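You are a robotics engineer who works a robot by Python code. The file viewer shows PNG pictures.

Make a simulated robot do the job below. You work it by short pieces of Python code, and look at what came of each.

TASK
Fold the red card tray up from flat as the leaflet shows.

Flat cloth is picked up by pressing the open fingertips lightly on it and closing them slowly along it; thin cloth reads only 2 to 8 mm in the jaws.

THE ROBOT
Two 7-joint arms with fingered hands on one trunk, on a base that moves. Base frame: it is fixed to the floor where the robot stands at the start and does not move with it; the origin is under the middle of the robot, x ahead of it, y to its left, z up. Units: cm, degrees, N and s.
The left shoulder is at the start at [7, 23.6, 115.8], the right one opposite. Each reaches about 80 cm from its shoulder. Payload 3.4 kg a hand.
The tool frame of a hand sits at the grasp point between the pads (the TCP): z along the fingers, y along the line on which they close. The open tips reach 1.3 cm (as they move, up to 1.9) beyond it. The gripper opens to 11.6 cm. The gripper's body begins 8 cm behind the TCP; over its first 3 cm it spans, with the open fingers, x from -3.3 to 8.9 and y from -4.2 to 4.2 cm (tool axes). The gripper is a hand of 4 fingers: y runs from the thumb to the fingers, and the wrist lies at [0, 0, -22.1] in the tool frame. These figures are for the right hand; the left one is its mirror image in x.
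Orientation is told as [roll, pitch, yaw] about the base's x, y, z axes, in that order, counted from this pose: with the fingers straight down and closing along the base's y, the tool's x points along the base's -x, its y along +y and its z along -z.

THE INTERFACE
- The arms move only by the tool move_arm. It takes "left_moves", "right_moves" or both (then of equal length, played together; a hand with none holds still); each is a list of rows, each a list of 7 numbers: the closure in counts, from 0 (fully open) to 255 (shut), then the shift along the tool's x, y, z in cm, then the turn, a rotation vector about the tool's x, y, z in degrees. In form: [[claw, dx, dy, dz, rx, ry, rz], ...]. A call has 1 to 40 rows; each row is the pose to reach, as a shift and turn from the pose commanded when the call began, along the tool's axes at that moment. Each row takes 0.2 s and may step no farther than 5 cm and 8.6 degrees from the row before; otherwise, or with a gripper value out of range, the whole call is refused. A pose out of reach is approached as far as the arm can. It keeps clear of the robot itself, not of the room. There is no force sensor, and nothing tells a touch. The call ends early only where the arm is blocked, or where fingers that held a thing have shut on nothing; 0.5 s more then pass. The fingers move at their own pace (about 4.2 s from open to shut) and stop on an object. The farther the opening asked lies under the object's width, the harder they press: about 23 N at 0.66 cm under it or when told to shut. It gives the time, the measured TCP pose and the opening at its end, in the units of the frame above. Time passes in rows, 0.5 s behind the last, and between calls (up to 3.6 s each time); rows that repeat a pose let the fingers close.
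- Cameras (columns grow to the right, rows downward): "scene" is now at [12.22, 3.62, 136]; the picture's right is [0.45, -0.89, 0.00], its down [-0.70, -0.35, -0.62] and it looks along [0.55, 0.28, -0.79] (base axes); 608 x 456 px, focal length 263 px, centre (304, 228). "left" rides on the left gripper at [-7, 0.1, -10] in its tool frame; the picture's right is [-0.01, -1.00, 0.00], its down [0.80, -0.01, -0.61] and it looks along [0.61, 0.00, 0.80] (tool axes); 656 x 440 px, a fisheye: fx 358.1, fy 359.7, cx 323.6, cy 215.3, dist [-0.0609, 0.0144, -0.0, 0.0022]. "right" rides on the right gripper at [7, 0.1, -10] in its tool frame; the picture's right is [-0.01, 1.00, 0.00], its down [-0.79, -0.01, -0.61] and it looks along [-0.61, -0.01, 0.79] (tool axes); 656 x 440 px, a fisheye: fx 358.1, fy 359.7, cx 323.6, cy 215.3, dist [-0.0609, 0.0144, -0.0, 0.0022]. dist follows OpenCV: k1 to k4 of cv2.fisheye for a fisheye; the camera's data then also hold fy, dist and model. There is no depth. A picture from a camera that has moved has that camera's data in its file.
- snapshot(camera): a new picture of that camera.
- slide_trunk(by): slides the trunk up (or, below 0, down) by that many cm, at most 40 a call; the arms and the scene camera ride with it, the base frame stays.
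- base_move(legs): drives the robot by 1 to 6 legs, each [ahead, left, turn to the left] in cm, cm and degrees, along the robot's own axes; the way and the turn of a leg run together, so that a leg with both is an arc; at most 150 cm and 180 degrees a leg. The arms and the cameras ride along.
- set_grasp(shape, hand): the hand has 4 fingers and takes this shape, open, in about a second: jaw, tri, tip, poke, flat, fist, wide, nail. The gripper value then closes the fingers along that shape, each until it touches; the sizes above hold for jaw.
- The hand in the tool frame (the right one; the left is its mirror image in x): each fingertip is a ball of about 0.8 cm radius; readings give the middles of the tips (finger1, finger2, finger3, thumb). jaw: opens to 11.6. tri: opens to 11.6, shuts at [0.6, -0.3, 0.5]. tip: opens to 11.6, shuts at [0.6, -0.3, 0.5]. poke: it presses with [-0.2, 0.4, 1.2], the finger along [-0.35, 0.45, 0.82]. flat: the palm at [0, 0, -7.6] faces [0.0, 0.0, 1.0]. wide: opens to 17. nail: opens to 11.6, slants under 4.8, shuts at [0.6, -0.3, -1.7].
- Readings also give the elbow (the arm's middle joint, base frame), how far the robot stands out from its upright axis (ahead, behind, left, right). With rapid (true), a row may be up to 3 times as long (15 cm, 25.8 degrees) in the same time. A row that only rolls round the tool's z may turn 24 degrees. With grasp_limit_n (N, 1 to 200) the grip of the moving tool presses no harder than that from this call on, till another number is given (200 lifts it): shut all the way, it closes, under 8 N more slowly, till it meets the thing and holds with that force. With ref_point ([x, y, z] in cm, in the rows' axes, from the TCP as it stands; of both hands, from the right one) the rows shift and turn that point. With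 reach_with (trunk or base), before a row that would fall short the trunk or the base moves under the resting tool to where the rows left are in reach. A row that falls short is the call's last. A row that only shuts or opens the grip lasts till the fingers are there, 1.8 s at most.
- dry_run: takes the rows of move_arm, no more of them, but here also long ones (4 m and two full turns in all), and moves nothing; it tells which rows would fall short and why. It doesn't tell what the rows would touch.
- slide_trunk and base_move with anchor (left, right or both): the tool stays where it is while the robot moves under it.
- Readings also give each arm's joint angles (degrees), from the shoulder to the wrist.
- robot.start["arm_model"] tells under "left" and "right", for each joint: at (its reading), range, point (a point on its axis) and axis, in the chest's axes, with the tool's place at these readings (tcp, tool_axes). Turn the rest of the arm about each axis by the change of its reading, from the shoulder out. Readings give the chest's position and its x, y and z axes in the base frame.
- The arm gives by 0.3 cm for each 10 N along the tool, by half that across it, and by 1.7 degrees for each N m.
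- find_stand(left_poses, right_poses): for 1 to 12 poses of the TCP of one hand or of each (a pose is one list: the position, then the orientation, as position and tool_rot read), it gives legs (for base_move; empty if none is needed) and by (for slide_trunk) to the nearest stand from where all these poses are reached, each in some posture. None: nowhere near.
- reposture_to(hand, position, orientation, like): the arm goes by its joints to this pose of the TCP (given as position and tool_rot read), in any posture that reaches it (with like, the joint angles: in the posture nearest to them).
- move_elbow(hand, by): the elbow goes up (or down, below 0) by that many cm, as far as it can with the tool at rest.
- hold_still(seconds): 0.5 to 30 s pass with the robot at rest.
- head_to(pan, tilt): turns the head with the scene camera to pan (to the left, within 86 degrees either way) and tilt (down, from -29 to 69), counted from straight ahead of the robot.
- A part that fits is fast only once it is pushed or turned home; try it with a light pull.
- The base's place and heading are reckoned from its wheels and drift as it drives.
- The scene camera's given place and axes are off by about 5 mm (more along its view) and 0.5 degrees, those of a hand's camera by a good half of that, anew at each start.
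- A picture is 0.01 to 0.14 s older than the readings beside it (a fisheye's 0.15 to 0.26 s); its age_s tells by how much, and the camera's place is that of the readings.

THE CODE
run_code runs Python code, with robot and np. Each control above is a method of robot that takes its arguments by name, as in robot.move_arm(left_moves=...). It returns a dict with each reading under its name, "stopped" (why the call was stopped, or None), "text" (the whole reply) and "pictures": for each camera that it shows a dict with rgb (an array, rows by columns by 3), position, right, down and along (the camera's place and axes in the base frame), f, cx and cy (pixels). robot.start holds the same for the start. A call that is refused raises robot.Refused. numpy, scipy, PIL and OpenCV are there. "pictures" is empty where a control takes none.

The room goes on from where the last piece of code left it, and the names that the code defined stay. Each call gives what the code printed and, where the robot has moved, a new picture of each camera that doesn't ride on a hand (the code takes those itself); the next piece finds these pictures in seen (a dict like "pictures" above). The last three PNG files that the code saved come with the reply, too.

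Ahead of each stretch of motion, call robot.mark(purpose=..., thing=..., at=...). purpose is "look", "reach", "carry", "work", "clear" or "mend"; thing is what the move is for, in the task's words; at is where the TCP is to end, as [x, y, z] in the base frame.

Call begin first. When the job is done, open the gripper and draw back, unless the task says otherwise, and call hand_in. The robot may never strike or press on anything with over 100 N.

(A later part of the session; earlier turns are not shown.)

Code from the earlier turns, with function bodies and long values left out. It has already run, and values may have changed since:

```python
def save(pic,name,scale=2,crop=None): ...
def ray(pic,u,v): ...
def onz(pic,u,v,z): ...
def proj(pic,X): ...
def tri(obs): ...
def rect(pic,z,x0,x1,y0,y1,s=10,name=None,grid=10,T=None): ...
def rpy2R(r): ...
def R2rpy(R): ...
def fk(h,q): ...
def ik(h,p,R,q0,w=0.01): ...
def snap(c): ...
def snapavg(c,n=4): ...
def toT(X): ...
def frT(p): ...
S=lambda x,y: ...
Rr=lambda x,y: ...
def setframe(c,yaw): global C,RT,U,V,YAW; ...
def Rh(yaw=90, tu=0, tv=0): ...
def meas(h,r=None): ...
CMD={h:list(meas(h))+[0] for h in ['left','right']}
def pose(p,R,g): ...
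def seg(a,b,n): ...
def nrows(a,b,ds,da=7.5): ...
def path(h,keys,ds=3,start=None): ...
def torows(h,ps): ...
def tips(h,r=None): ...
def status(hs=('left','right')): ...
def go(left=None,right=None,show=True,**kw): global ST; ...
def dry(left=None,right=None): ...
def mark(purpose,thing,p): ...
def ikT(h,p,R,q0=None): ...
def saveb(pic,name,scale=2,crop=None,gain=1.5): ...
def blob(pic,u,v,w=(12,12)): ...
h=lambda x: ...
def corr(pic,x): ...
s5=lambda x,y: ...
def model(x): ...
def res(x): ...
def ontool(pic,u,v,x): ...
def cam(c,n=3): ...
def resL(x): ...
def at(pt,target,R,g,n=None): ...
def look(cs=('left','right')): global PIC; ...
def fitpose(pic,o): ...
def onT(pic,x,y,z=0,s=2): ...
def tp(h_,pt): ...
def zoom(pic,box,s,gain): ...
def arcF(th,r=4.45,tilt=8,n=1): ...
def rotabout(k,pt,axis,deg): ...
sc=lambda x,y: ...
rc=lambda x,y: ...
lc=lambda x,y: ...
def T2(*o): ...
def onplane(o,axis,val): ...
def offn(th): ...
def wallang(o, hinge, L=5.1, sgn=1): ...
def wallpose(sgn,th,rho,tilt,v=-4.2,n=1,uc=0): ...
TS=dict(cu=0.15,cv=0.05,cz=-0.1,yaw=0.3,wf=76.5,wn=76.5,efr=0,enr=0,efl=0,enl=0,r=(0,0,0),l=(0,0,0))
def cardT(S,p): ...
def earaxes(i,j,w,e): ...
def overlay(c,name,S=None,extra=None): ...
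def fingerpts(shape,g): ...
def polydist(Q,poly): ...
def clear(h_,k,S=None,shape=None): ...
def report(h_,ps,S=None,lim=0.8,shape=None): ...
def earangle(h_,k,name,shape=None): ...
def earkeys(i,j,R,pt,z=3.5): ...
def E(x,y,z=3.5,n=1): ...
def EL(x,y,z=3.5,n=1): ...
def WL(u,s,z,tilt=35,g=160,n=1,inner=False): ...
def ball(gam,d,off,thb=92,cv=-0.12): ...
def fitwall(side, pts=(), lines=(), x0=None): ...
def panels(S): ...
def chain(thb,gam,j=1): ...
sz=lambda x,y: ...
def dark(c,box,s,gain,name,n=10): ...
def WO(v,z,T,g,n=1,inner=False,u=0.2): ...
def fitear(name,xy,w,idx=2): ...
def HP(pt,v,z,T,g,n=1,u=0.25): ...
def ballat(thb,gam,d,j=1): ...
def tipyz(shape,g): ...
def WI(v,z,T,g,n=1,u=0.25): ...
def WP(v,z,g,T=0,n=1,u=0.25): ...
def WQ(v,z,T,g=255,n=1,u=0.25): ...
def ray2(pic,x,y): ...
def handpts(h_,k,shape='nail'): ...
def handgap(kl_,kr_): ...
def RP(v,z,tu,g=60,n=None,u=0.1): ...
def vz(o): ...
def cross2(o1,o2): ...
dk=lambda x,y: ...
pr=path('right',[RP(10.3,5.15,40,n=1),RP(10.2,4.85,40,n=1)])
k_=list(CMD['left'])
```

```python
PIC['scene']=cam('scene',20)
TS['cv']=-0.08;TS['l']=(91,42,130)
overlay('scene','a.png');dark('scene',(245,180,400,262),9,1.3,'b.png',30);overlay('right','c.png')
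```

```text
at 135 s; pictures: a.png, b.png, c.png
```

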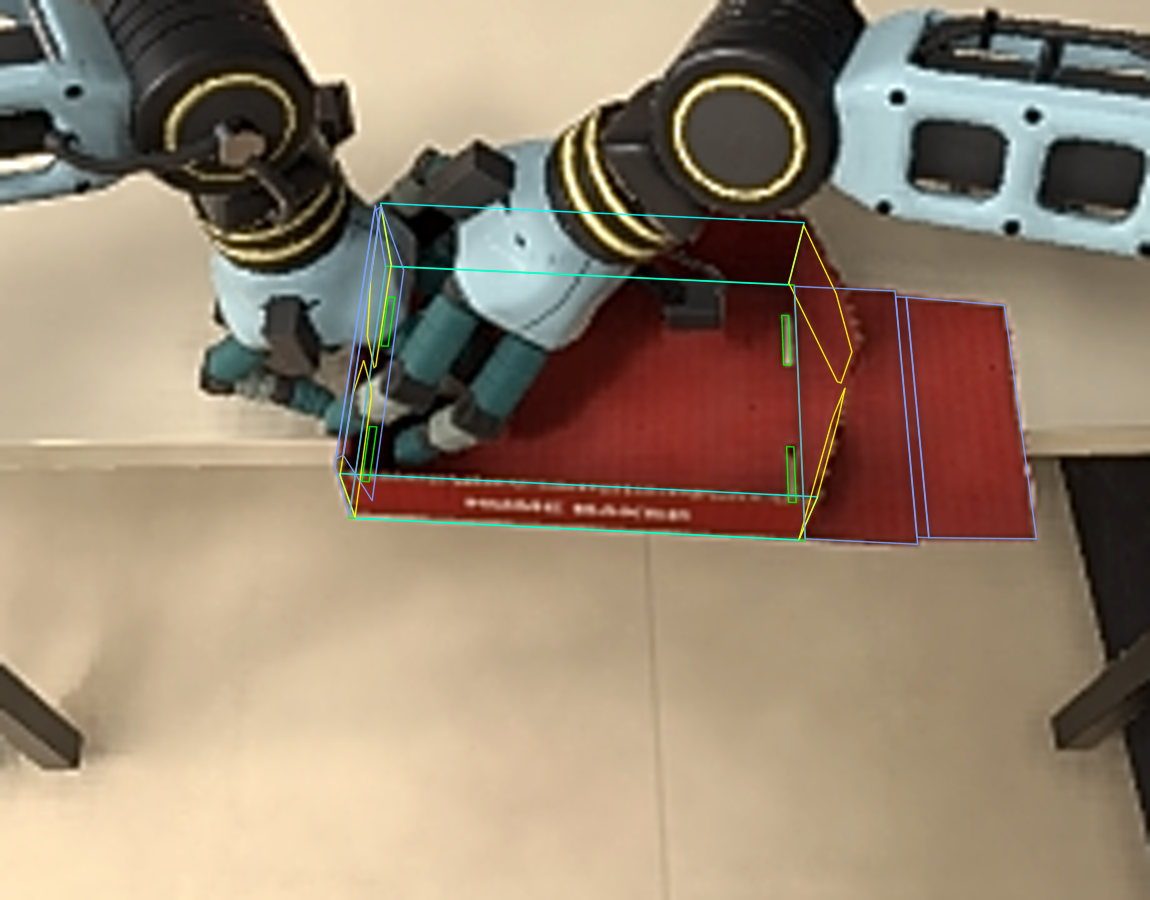

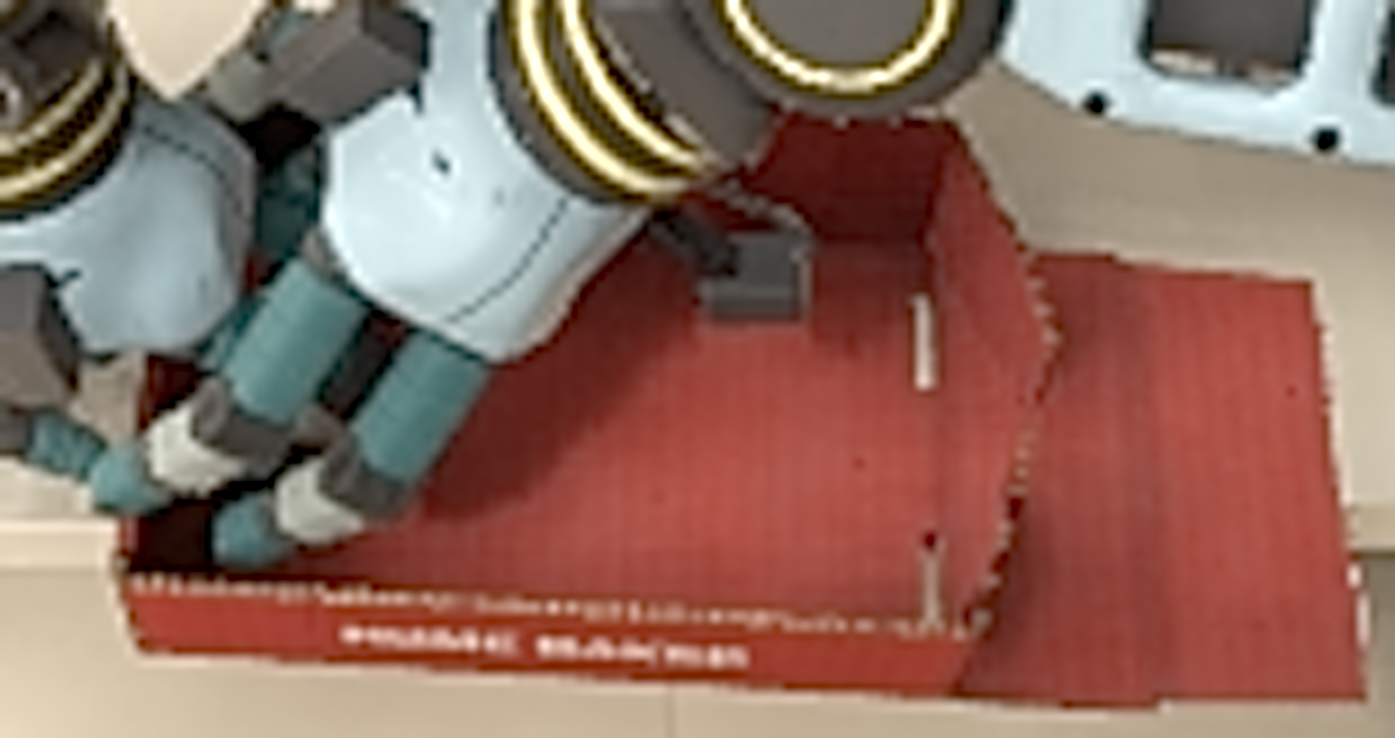

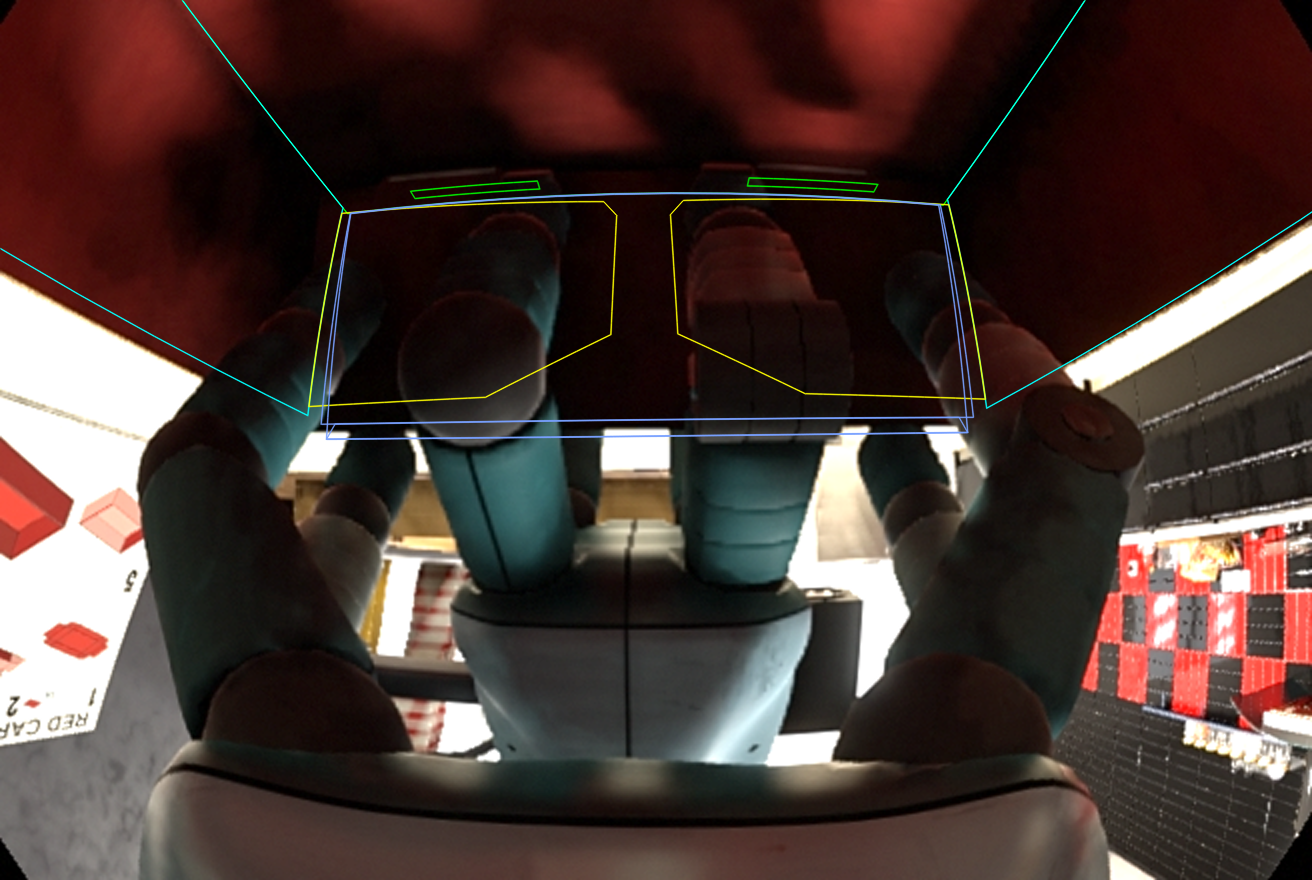

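```python
pl=path('left',[WQ(9.4,1.95,10,n=5)])
pr=path('right',[RP(10.3,5.4,40,n=4),RP(10.35,5.9,40,n=1),RP(10.15,6.25,40,n=1),RP(9.75,6.2,40,n=1),RP(9.72,5.7,40,n=1),RP(9.72,5.2,40,n=1)])
mark('work','rim of the left end wall of the card tray',pr[-1][0])
go(left=pl,right=pr,grasp_limit_n=14)
look(['left','right']);dark('right',(170,60,470,150),4.5,10,'c.png',30)
```

```text
t 136.8 stopped None
left T [ 0.19  9.93 -0.13] err [-0.06 -0.06  0.08] rot err [-0.2   0.1  -0.04] gap 0.82 g 255.0 q [  73.   37.  -97.   98. -101.   66.  -30.] elbow [-16.44  38.16  30.24]
   tips tool [[-1.86, 0.72, -2.13], [1.86, 0.78, -2.08], [1.87, -0.95, -2.12], [-1.91, -1.07, -1.99]]  tray [[2.06, 11.01, 1.84], [-1.66, 11.07, 1.79], [-1.68, 9.37, 2.13], [2.1, 9.23, 2.02]]
right T [0.31 7.73 4.6 ] err [ 0.21 -0.22  0.24] rot err [ 0.4  -0.38 -0.36] gap 8.77 g 60.0 q [  70.   30.  -94.   97.   88.  -40. -116.] elbow [-11.63 -33.82  28.97]
   tips tool [[1.97, 5.14, 0.51], [-2.0, 5.29, 0.55], [-1.85, -5.26, 0.36], [1.78, -5.16, 0.39]]  tray [[-4.83, 6.59, 2.9], [-4.98, 9.64, 5.45], [5.57, 9.34, 5.56], [5.47, 6.59, 3.19]]
at 137 s; pictures: scene, a.png, b.png, c.png
```

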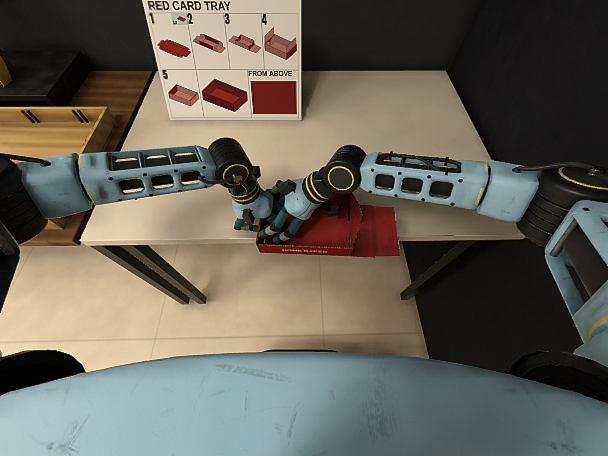

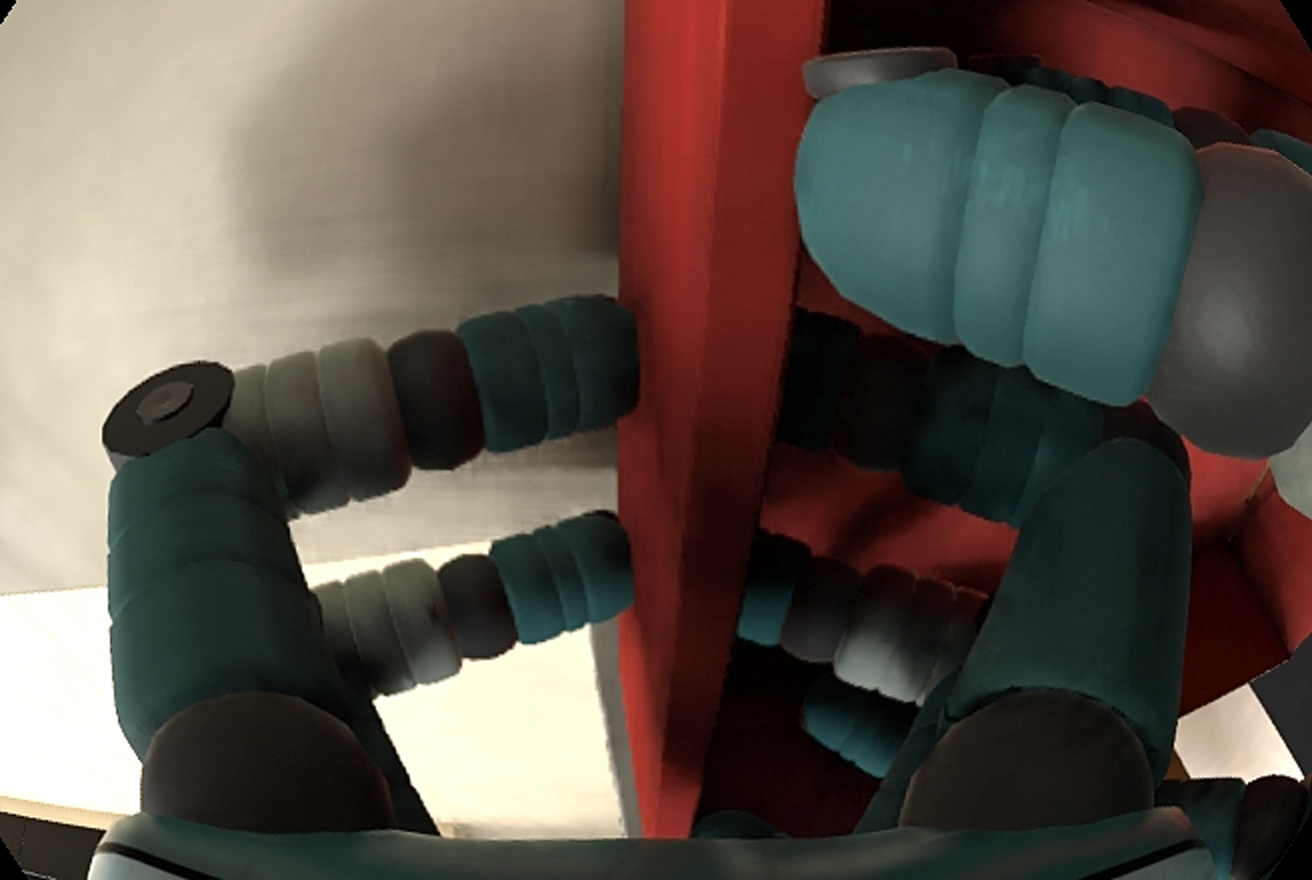

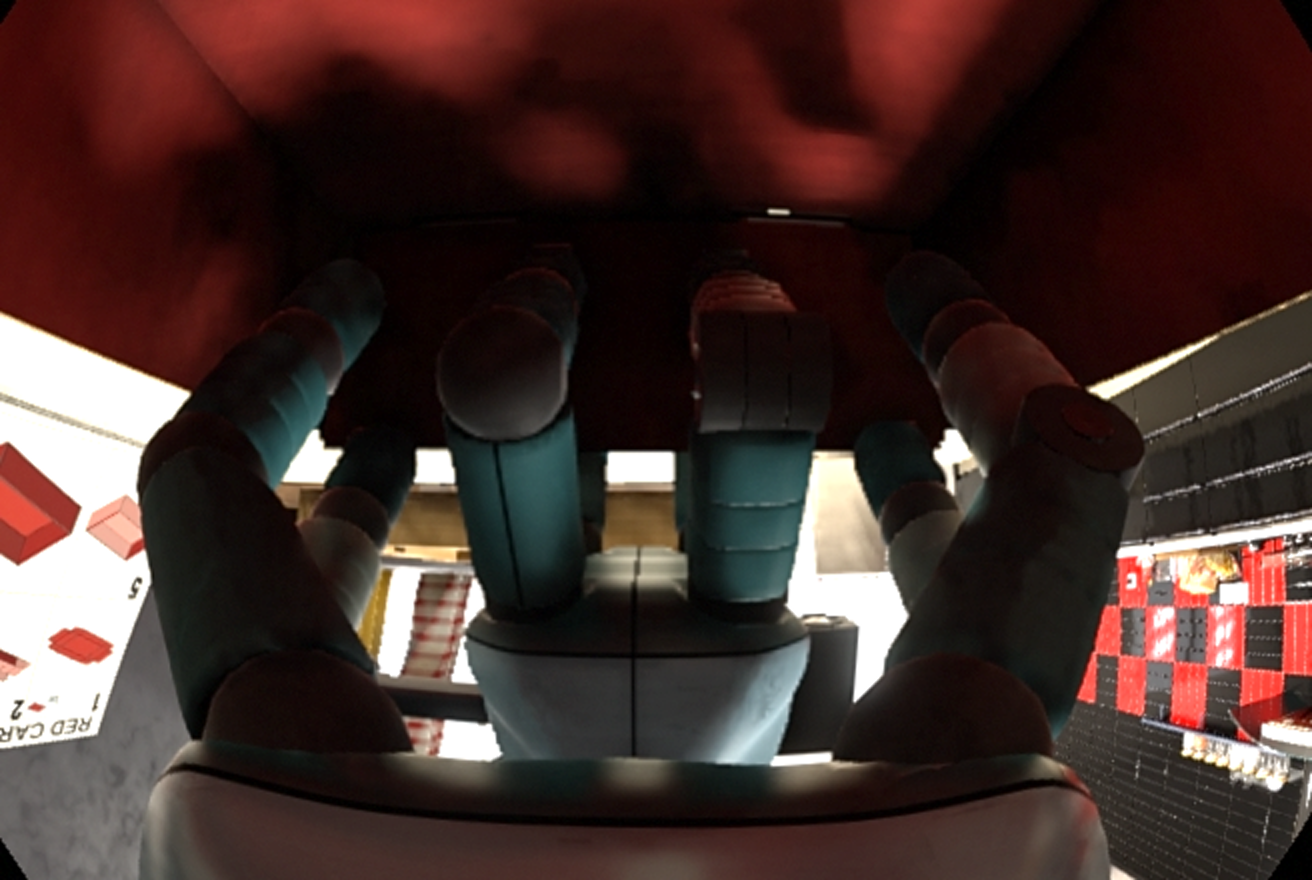

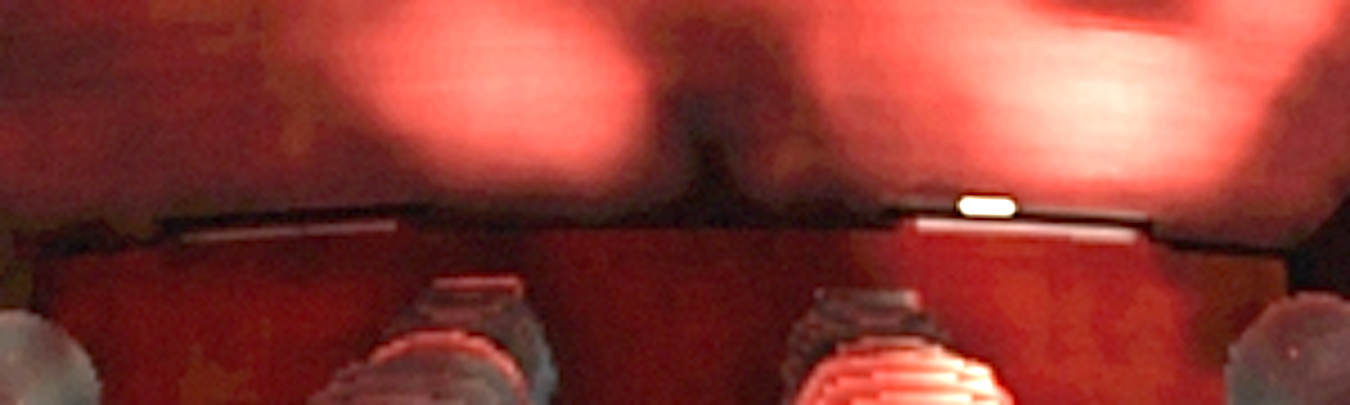

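```python
print('B',cross2(lc(768,470),rc(640,451)))
print('A ray',[onplane(lc(700,400),2,z_) for z_ in (4.9,5.1)],'base',onplane(lc(620,200),2,-0.2),onplane(lc(618,500),2,-0.2))
dark('right',(450,195,500,240),20,1.0,'a.png',20);dark('right',(135,195,185,240),20,1.0,'b.png',20);dark('left',(300,0,440,440),3,1.6,'c.png',10)
print(onplane(rc(945,429),1,10.5),onplane(rc(1200,350),0,-7.3),onplane(rc(100,352),0,7.5))
```

```text
B [10.3   5.27]
A ray [array([ 3.63, 10.75,  4.9 ]), array([ 3.78, 10.8 ,  5.1 ])] base [ 3.38 10.57 -0.2 ] [-2.07 10.68 -0.2 ]
[-6.59 10.5   4.79] [-7.3   2.52  5.46] [7.5  2.59 5.38]
at 137 s; pictures: a.png, b.png, c.png
```

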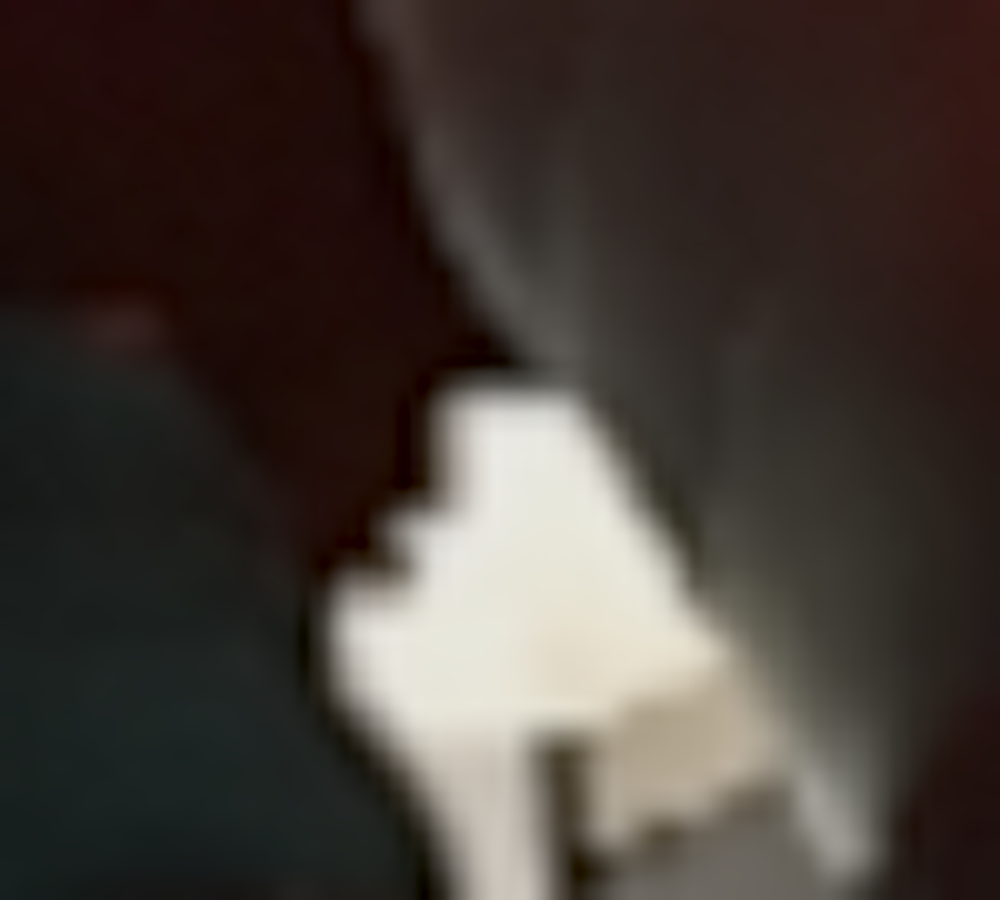

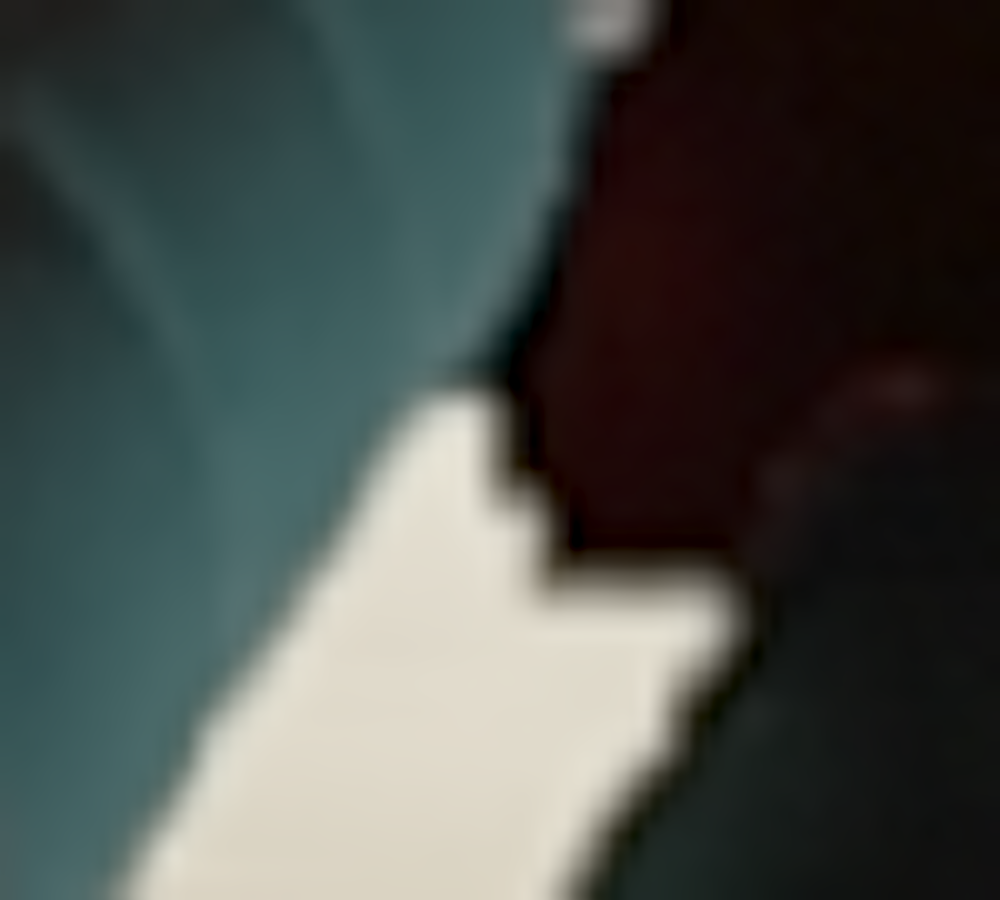

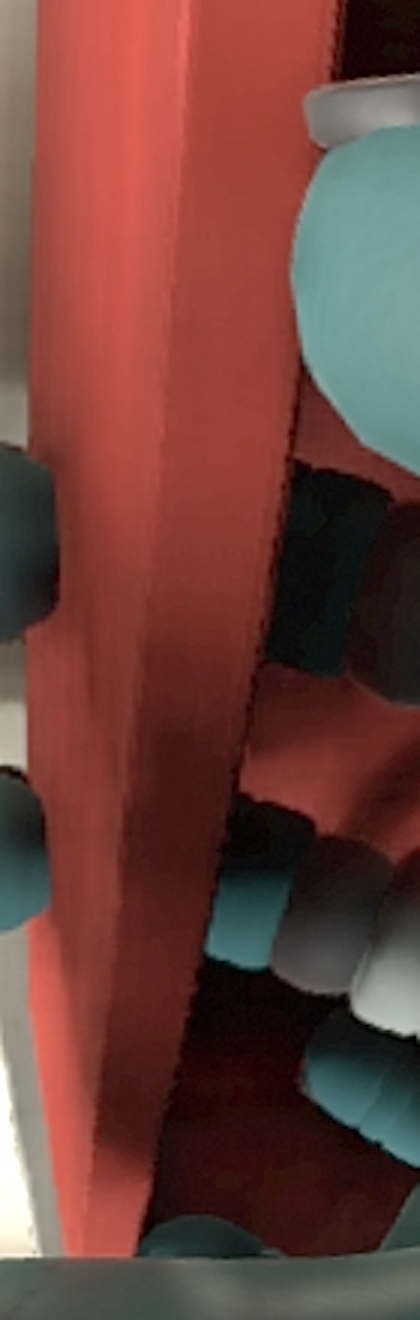

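```python
pl=path('left',[WQ(9.45,1.95,10,n=2)])
pr=path('right',[RP(9.75,5.9,40,n=1),RP(10.05,6.15,40,n=1),RP(10.12,5.7,40,n=1),RP(10.15,5.15,40,n=1)])
mark('work','rim of the left end wall of the card tray',pr[-1][0])
go(left=pl,right=pr,grasp_limit_n=9)
look(['left','right']);dark('right',(170,60,470,150),4.5,10,'c.png',30)
```

```text
t 138.2 stopped None
left T [ 0.19  9.97 -0.17] err [-0.06 -0.06  0.04] rot err [-0.2   0.1  -0.04] gap 0.85 g 255.0 q [  73.   37.  -97.   98. -101.   66.  -30.] elbow [-16.16  38.38  30.23]
   tips tool [[-1.9, 0.79, -2.14], [1.86, 0.78, -2.08], [1.91, -1.01, -2.13], [-1.83, -1.02, -1.94]]  tray [[2.09, 11.13, 1.8], [-1.67, 11.11, 1.75], [-1.72, 9.36, 2.11], [2.02, 9.31, 1.92]]
right T [0.23 8.14 4.21] err [ 0.13 -0.24 -0.1 ] rot err [ 0.1   0.08 -0.37] gap 8.81 g 60.0 q [  70.   29.  -94.   96.   87.  -40. -116.] elbow [-11.57 -33.53  28.72]
   tips tool [[1.97, 5.14, 0.51], [-2.0, 5.29, 0.55], [-1.88, -5.28, 0.49], [1.78, -5.16, 0.39]]  tray [[-4.92, 6.99, 2.56], [-5.05, 10.06, 5.09], [5.52, 9.86, 5.04], [5.38, 6.99, 2.76]]
at 138 s; pictures: scene, a.png, b.png, c.png
```

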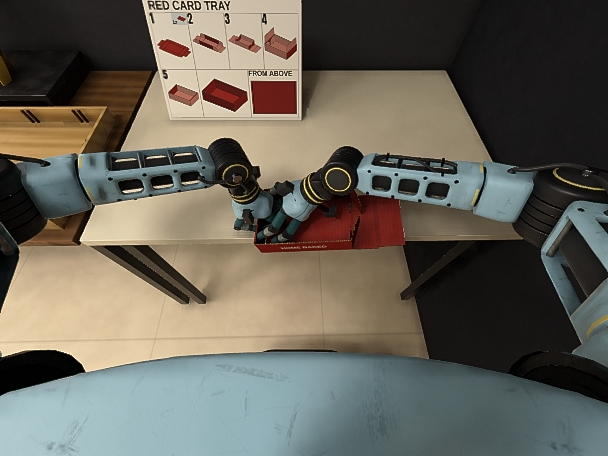

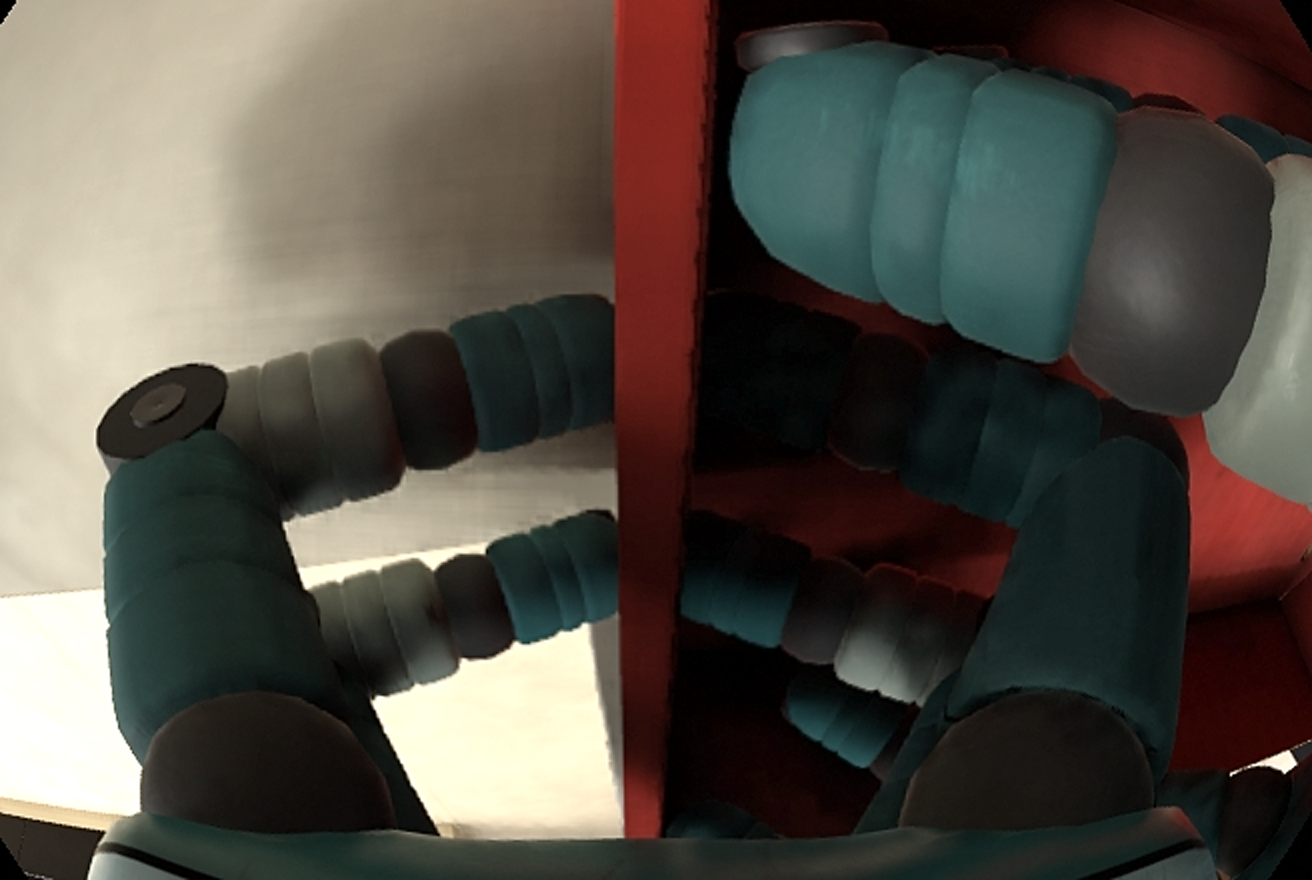

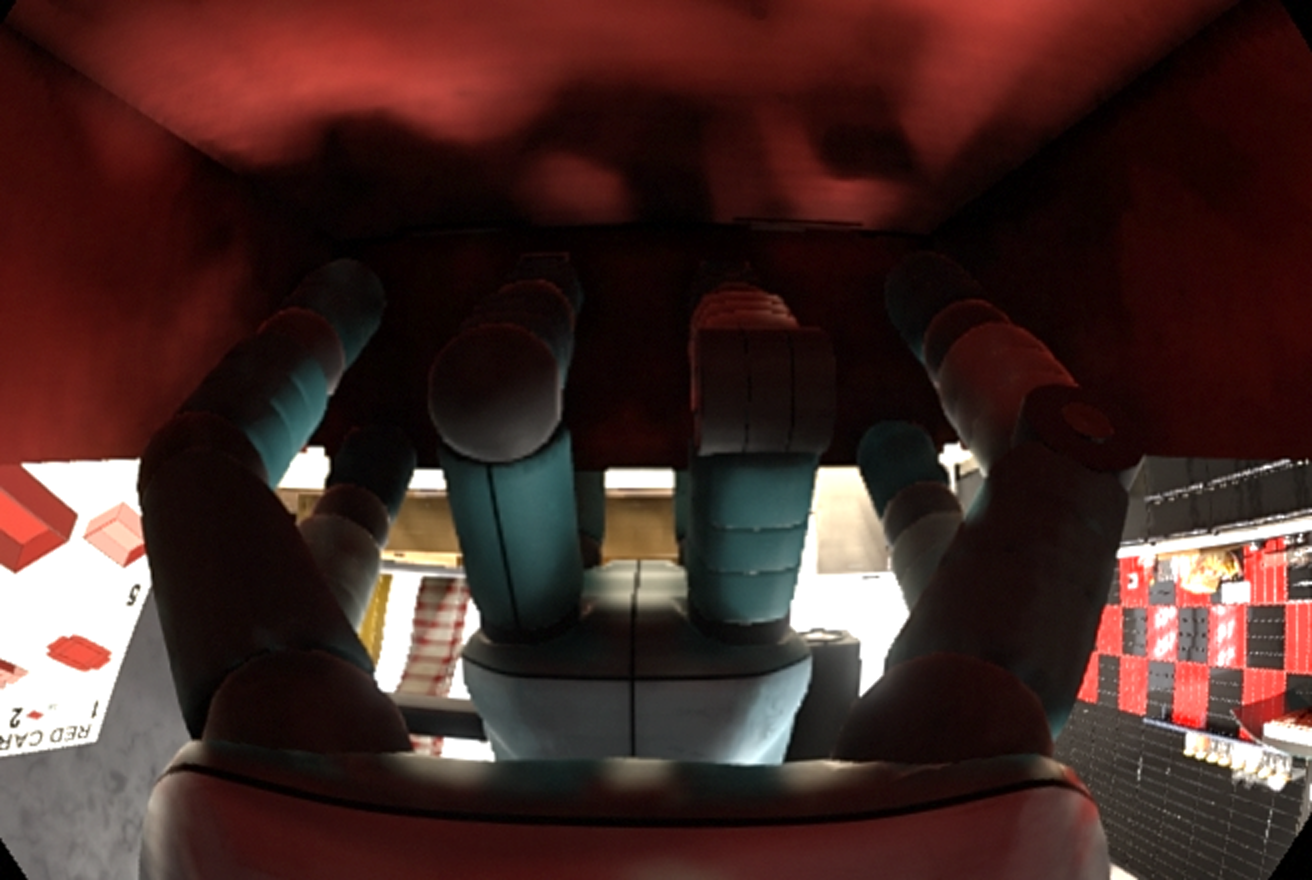

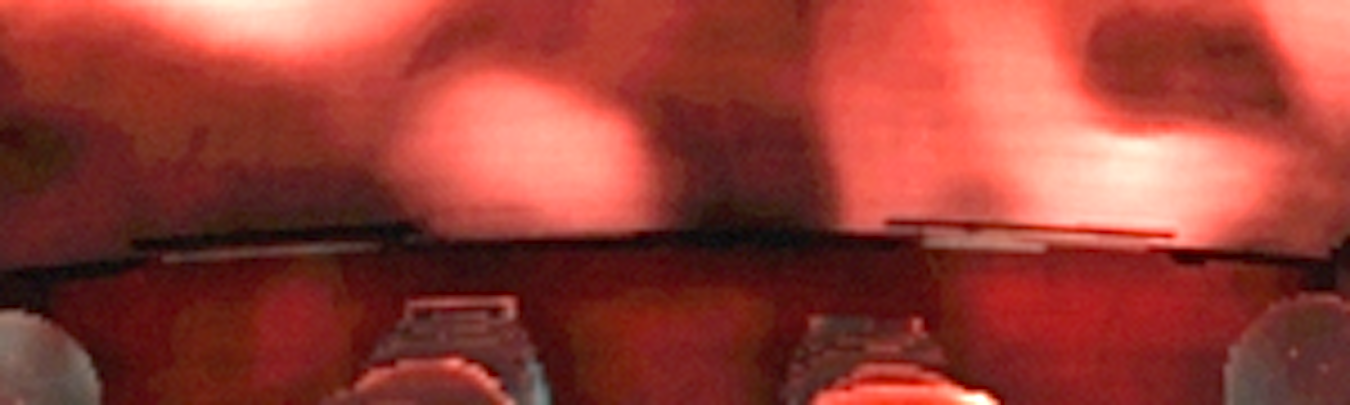

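```python
pr=path('right',[RP(9.65,5.25,40,n=1),RP(9.15,5.5,40,n=1),RP(9.1,6.2,40,g=45,n=1),RP(9.6,6.75,40,g=30,n=1),RP(10.2,6.7,40,g=20,n=1)])
mark('mend','rim of the left end wall of the card tray',pr[-1][0])
go(right=pr);status(['left'])
look(['left','right','scene'])
```

```text
t 139.8 stopped None
right T [0.1  8.3  5.89] err [ 0.   -0.12  0.03] rot err [ 0.1   0.15 -0.21] gap 10.64 g 20.0 q [  71.   29.  -93.   97.   88.  -42. -115.] elbow [-11.52 -33.7   29.39]
   tips tool [[1.87, 6.04, 0.49], [-1.84, 6.17, 0.39], [-1.97, -6.17, 0.46], [1.86, -6.18, 0.36]]  tray [[-5.95, 7.21, 4.33], [-6.06, 9.98, 6.8], [6.28, 10.08, 6.79], [6.27, 7.09, 4.4]]
t 139.8 stopped None
left T [ 0.28  9.86 -0.34] err [ 0.03 -0.17 -0.13] rot err [-0.1   0.1  -0.14] gap 0.85 g 255.0 q [  73.   36.  -97.   98. -102.   66.  -30.] elbow [-15.91  38.13  30.16]
   tips tool [[-1.96, 0.75, -2.23], [1.9, 0.76, -2.2], [1.91, -0.91, -2.0], [-1.88, -1.11, -1.96]]  tray [[2.25, 10.99, 1.72], [-1.61, 11.0, 1.7], [-1.63, 9.32, 1.8], [2.16, 9.11, 1.78]]
at 140 s; pictures: scene, a.png, b.png, c.png
```

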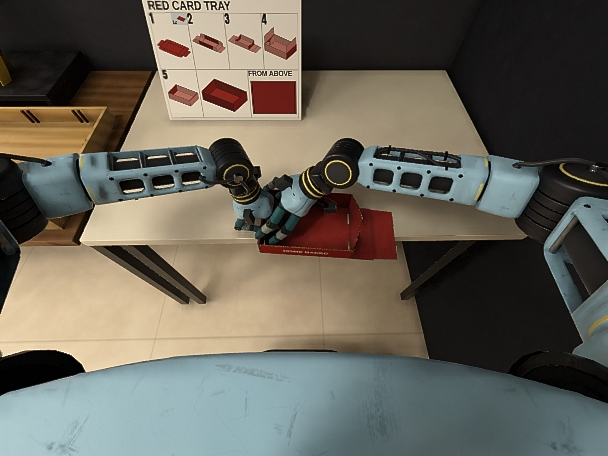

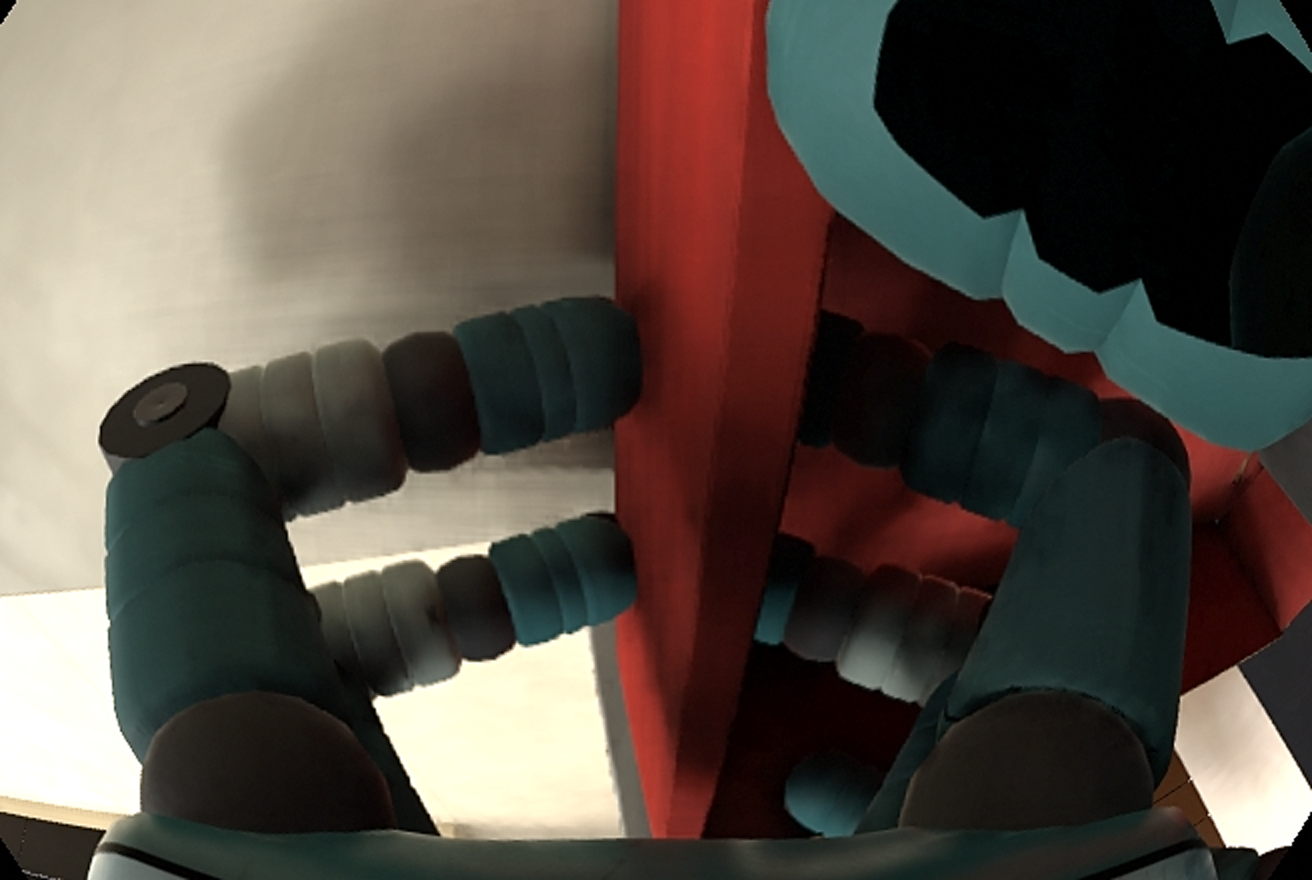

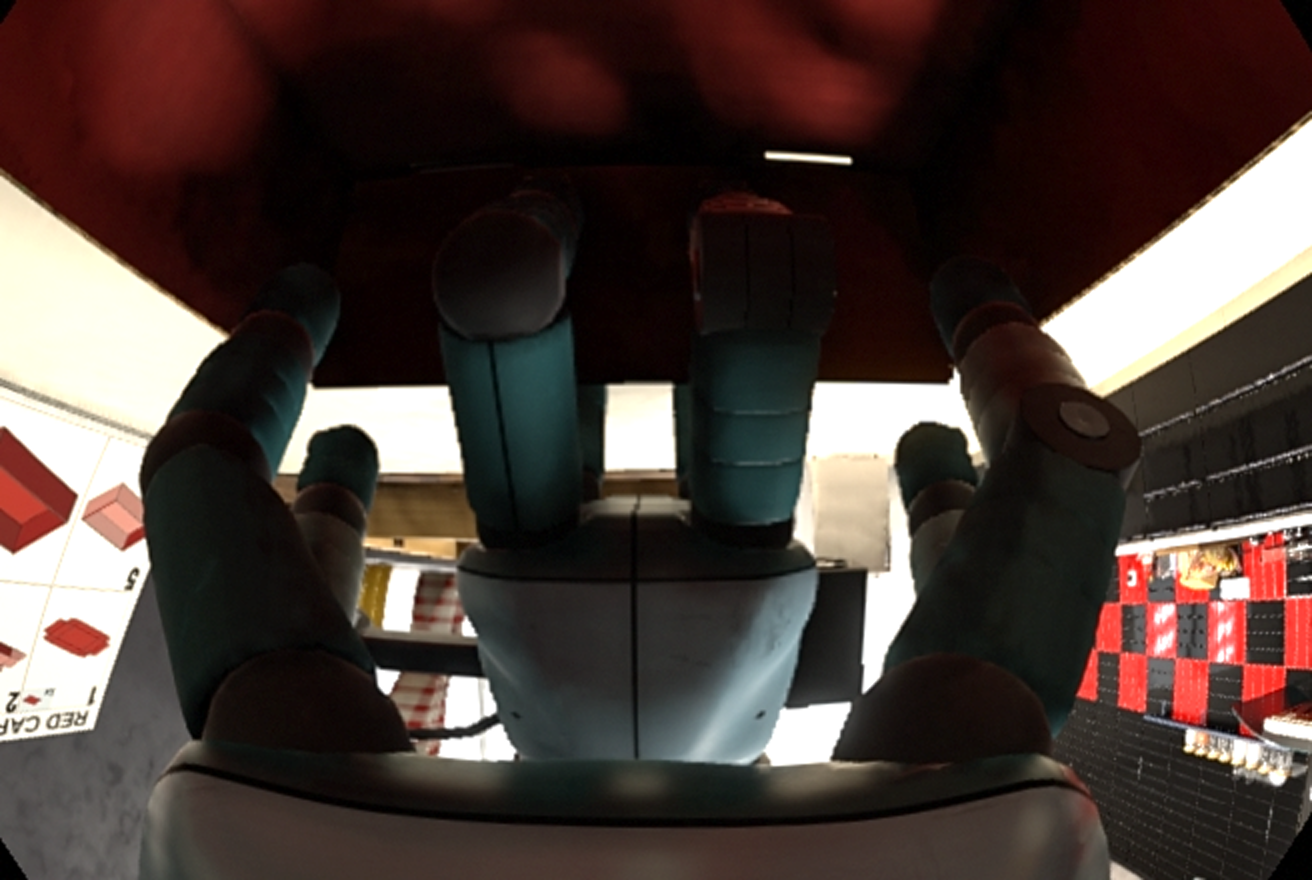

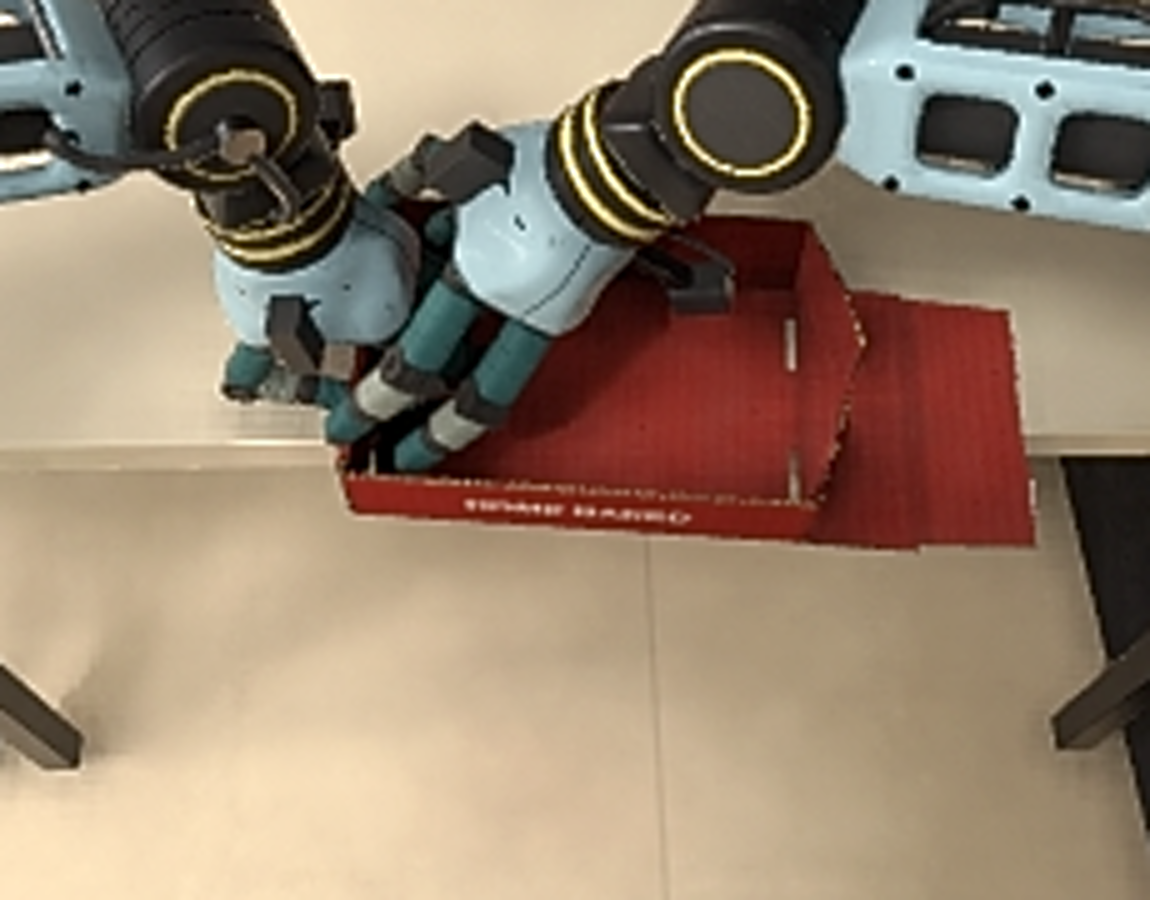

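```python
Bv=cross2(lc(783,500),rc(640,383));print('B',Bv,onplane(lc(829,220),2,Bv[1]),onplane(lc(715,780),2,Bv[1]))
print('A ray',[onplane(lc(720,400),2,z_) for z_ in (4.9,5.1)],'base',onplane(lc(616,200),2,-0.2))
print('ends',onplane(rc(313,385),1,Bv[0]),onplane(rc(951,382),1,Bv[0]))
print('balls',onplane(rc(340,458),1,10.05),onplane(rc(931,455),1,10.05))
dark('right',(170,50,470,130),4.5,10,'c.png',30);dark('right',(440,170,500,240),14,1.0,'a.png',10);dark('right',(135,170,195,240),14,1.0,'b.png',10)
```

```text
B [9.83 5.44] [5.27 9.8  5.44] [-1.64  9.94  5.44]
A ray [array([ 3.7, 10.2,  4.9]), array([ 3.85, 10.26,  5.1 ])] base [ 3.45 10.22 -0.2 ]
ends [7.28 9.83 5.32] [-6.38  9.83  5.41]
balls [ 6.54 10.05  6.88] [-5.83 10.05  6.91]
at 140 s; pictures: c.png, a.png, b.png
```

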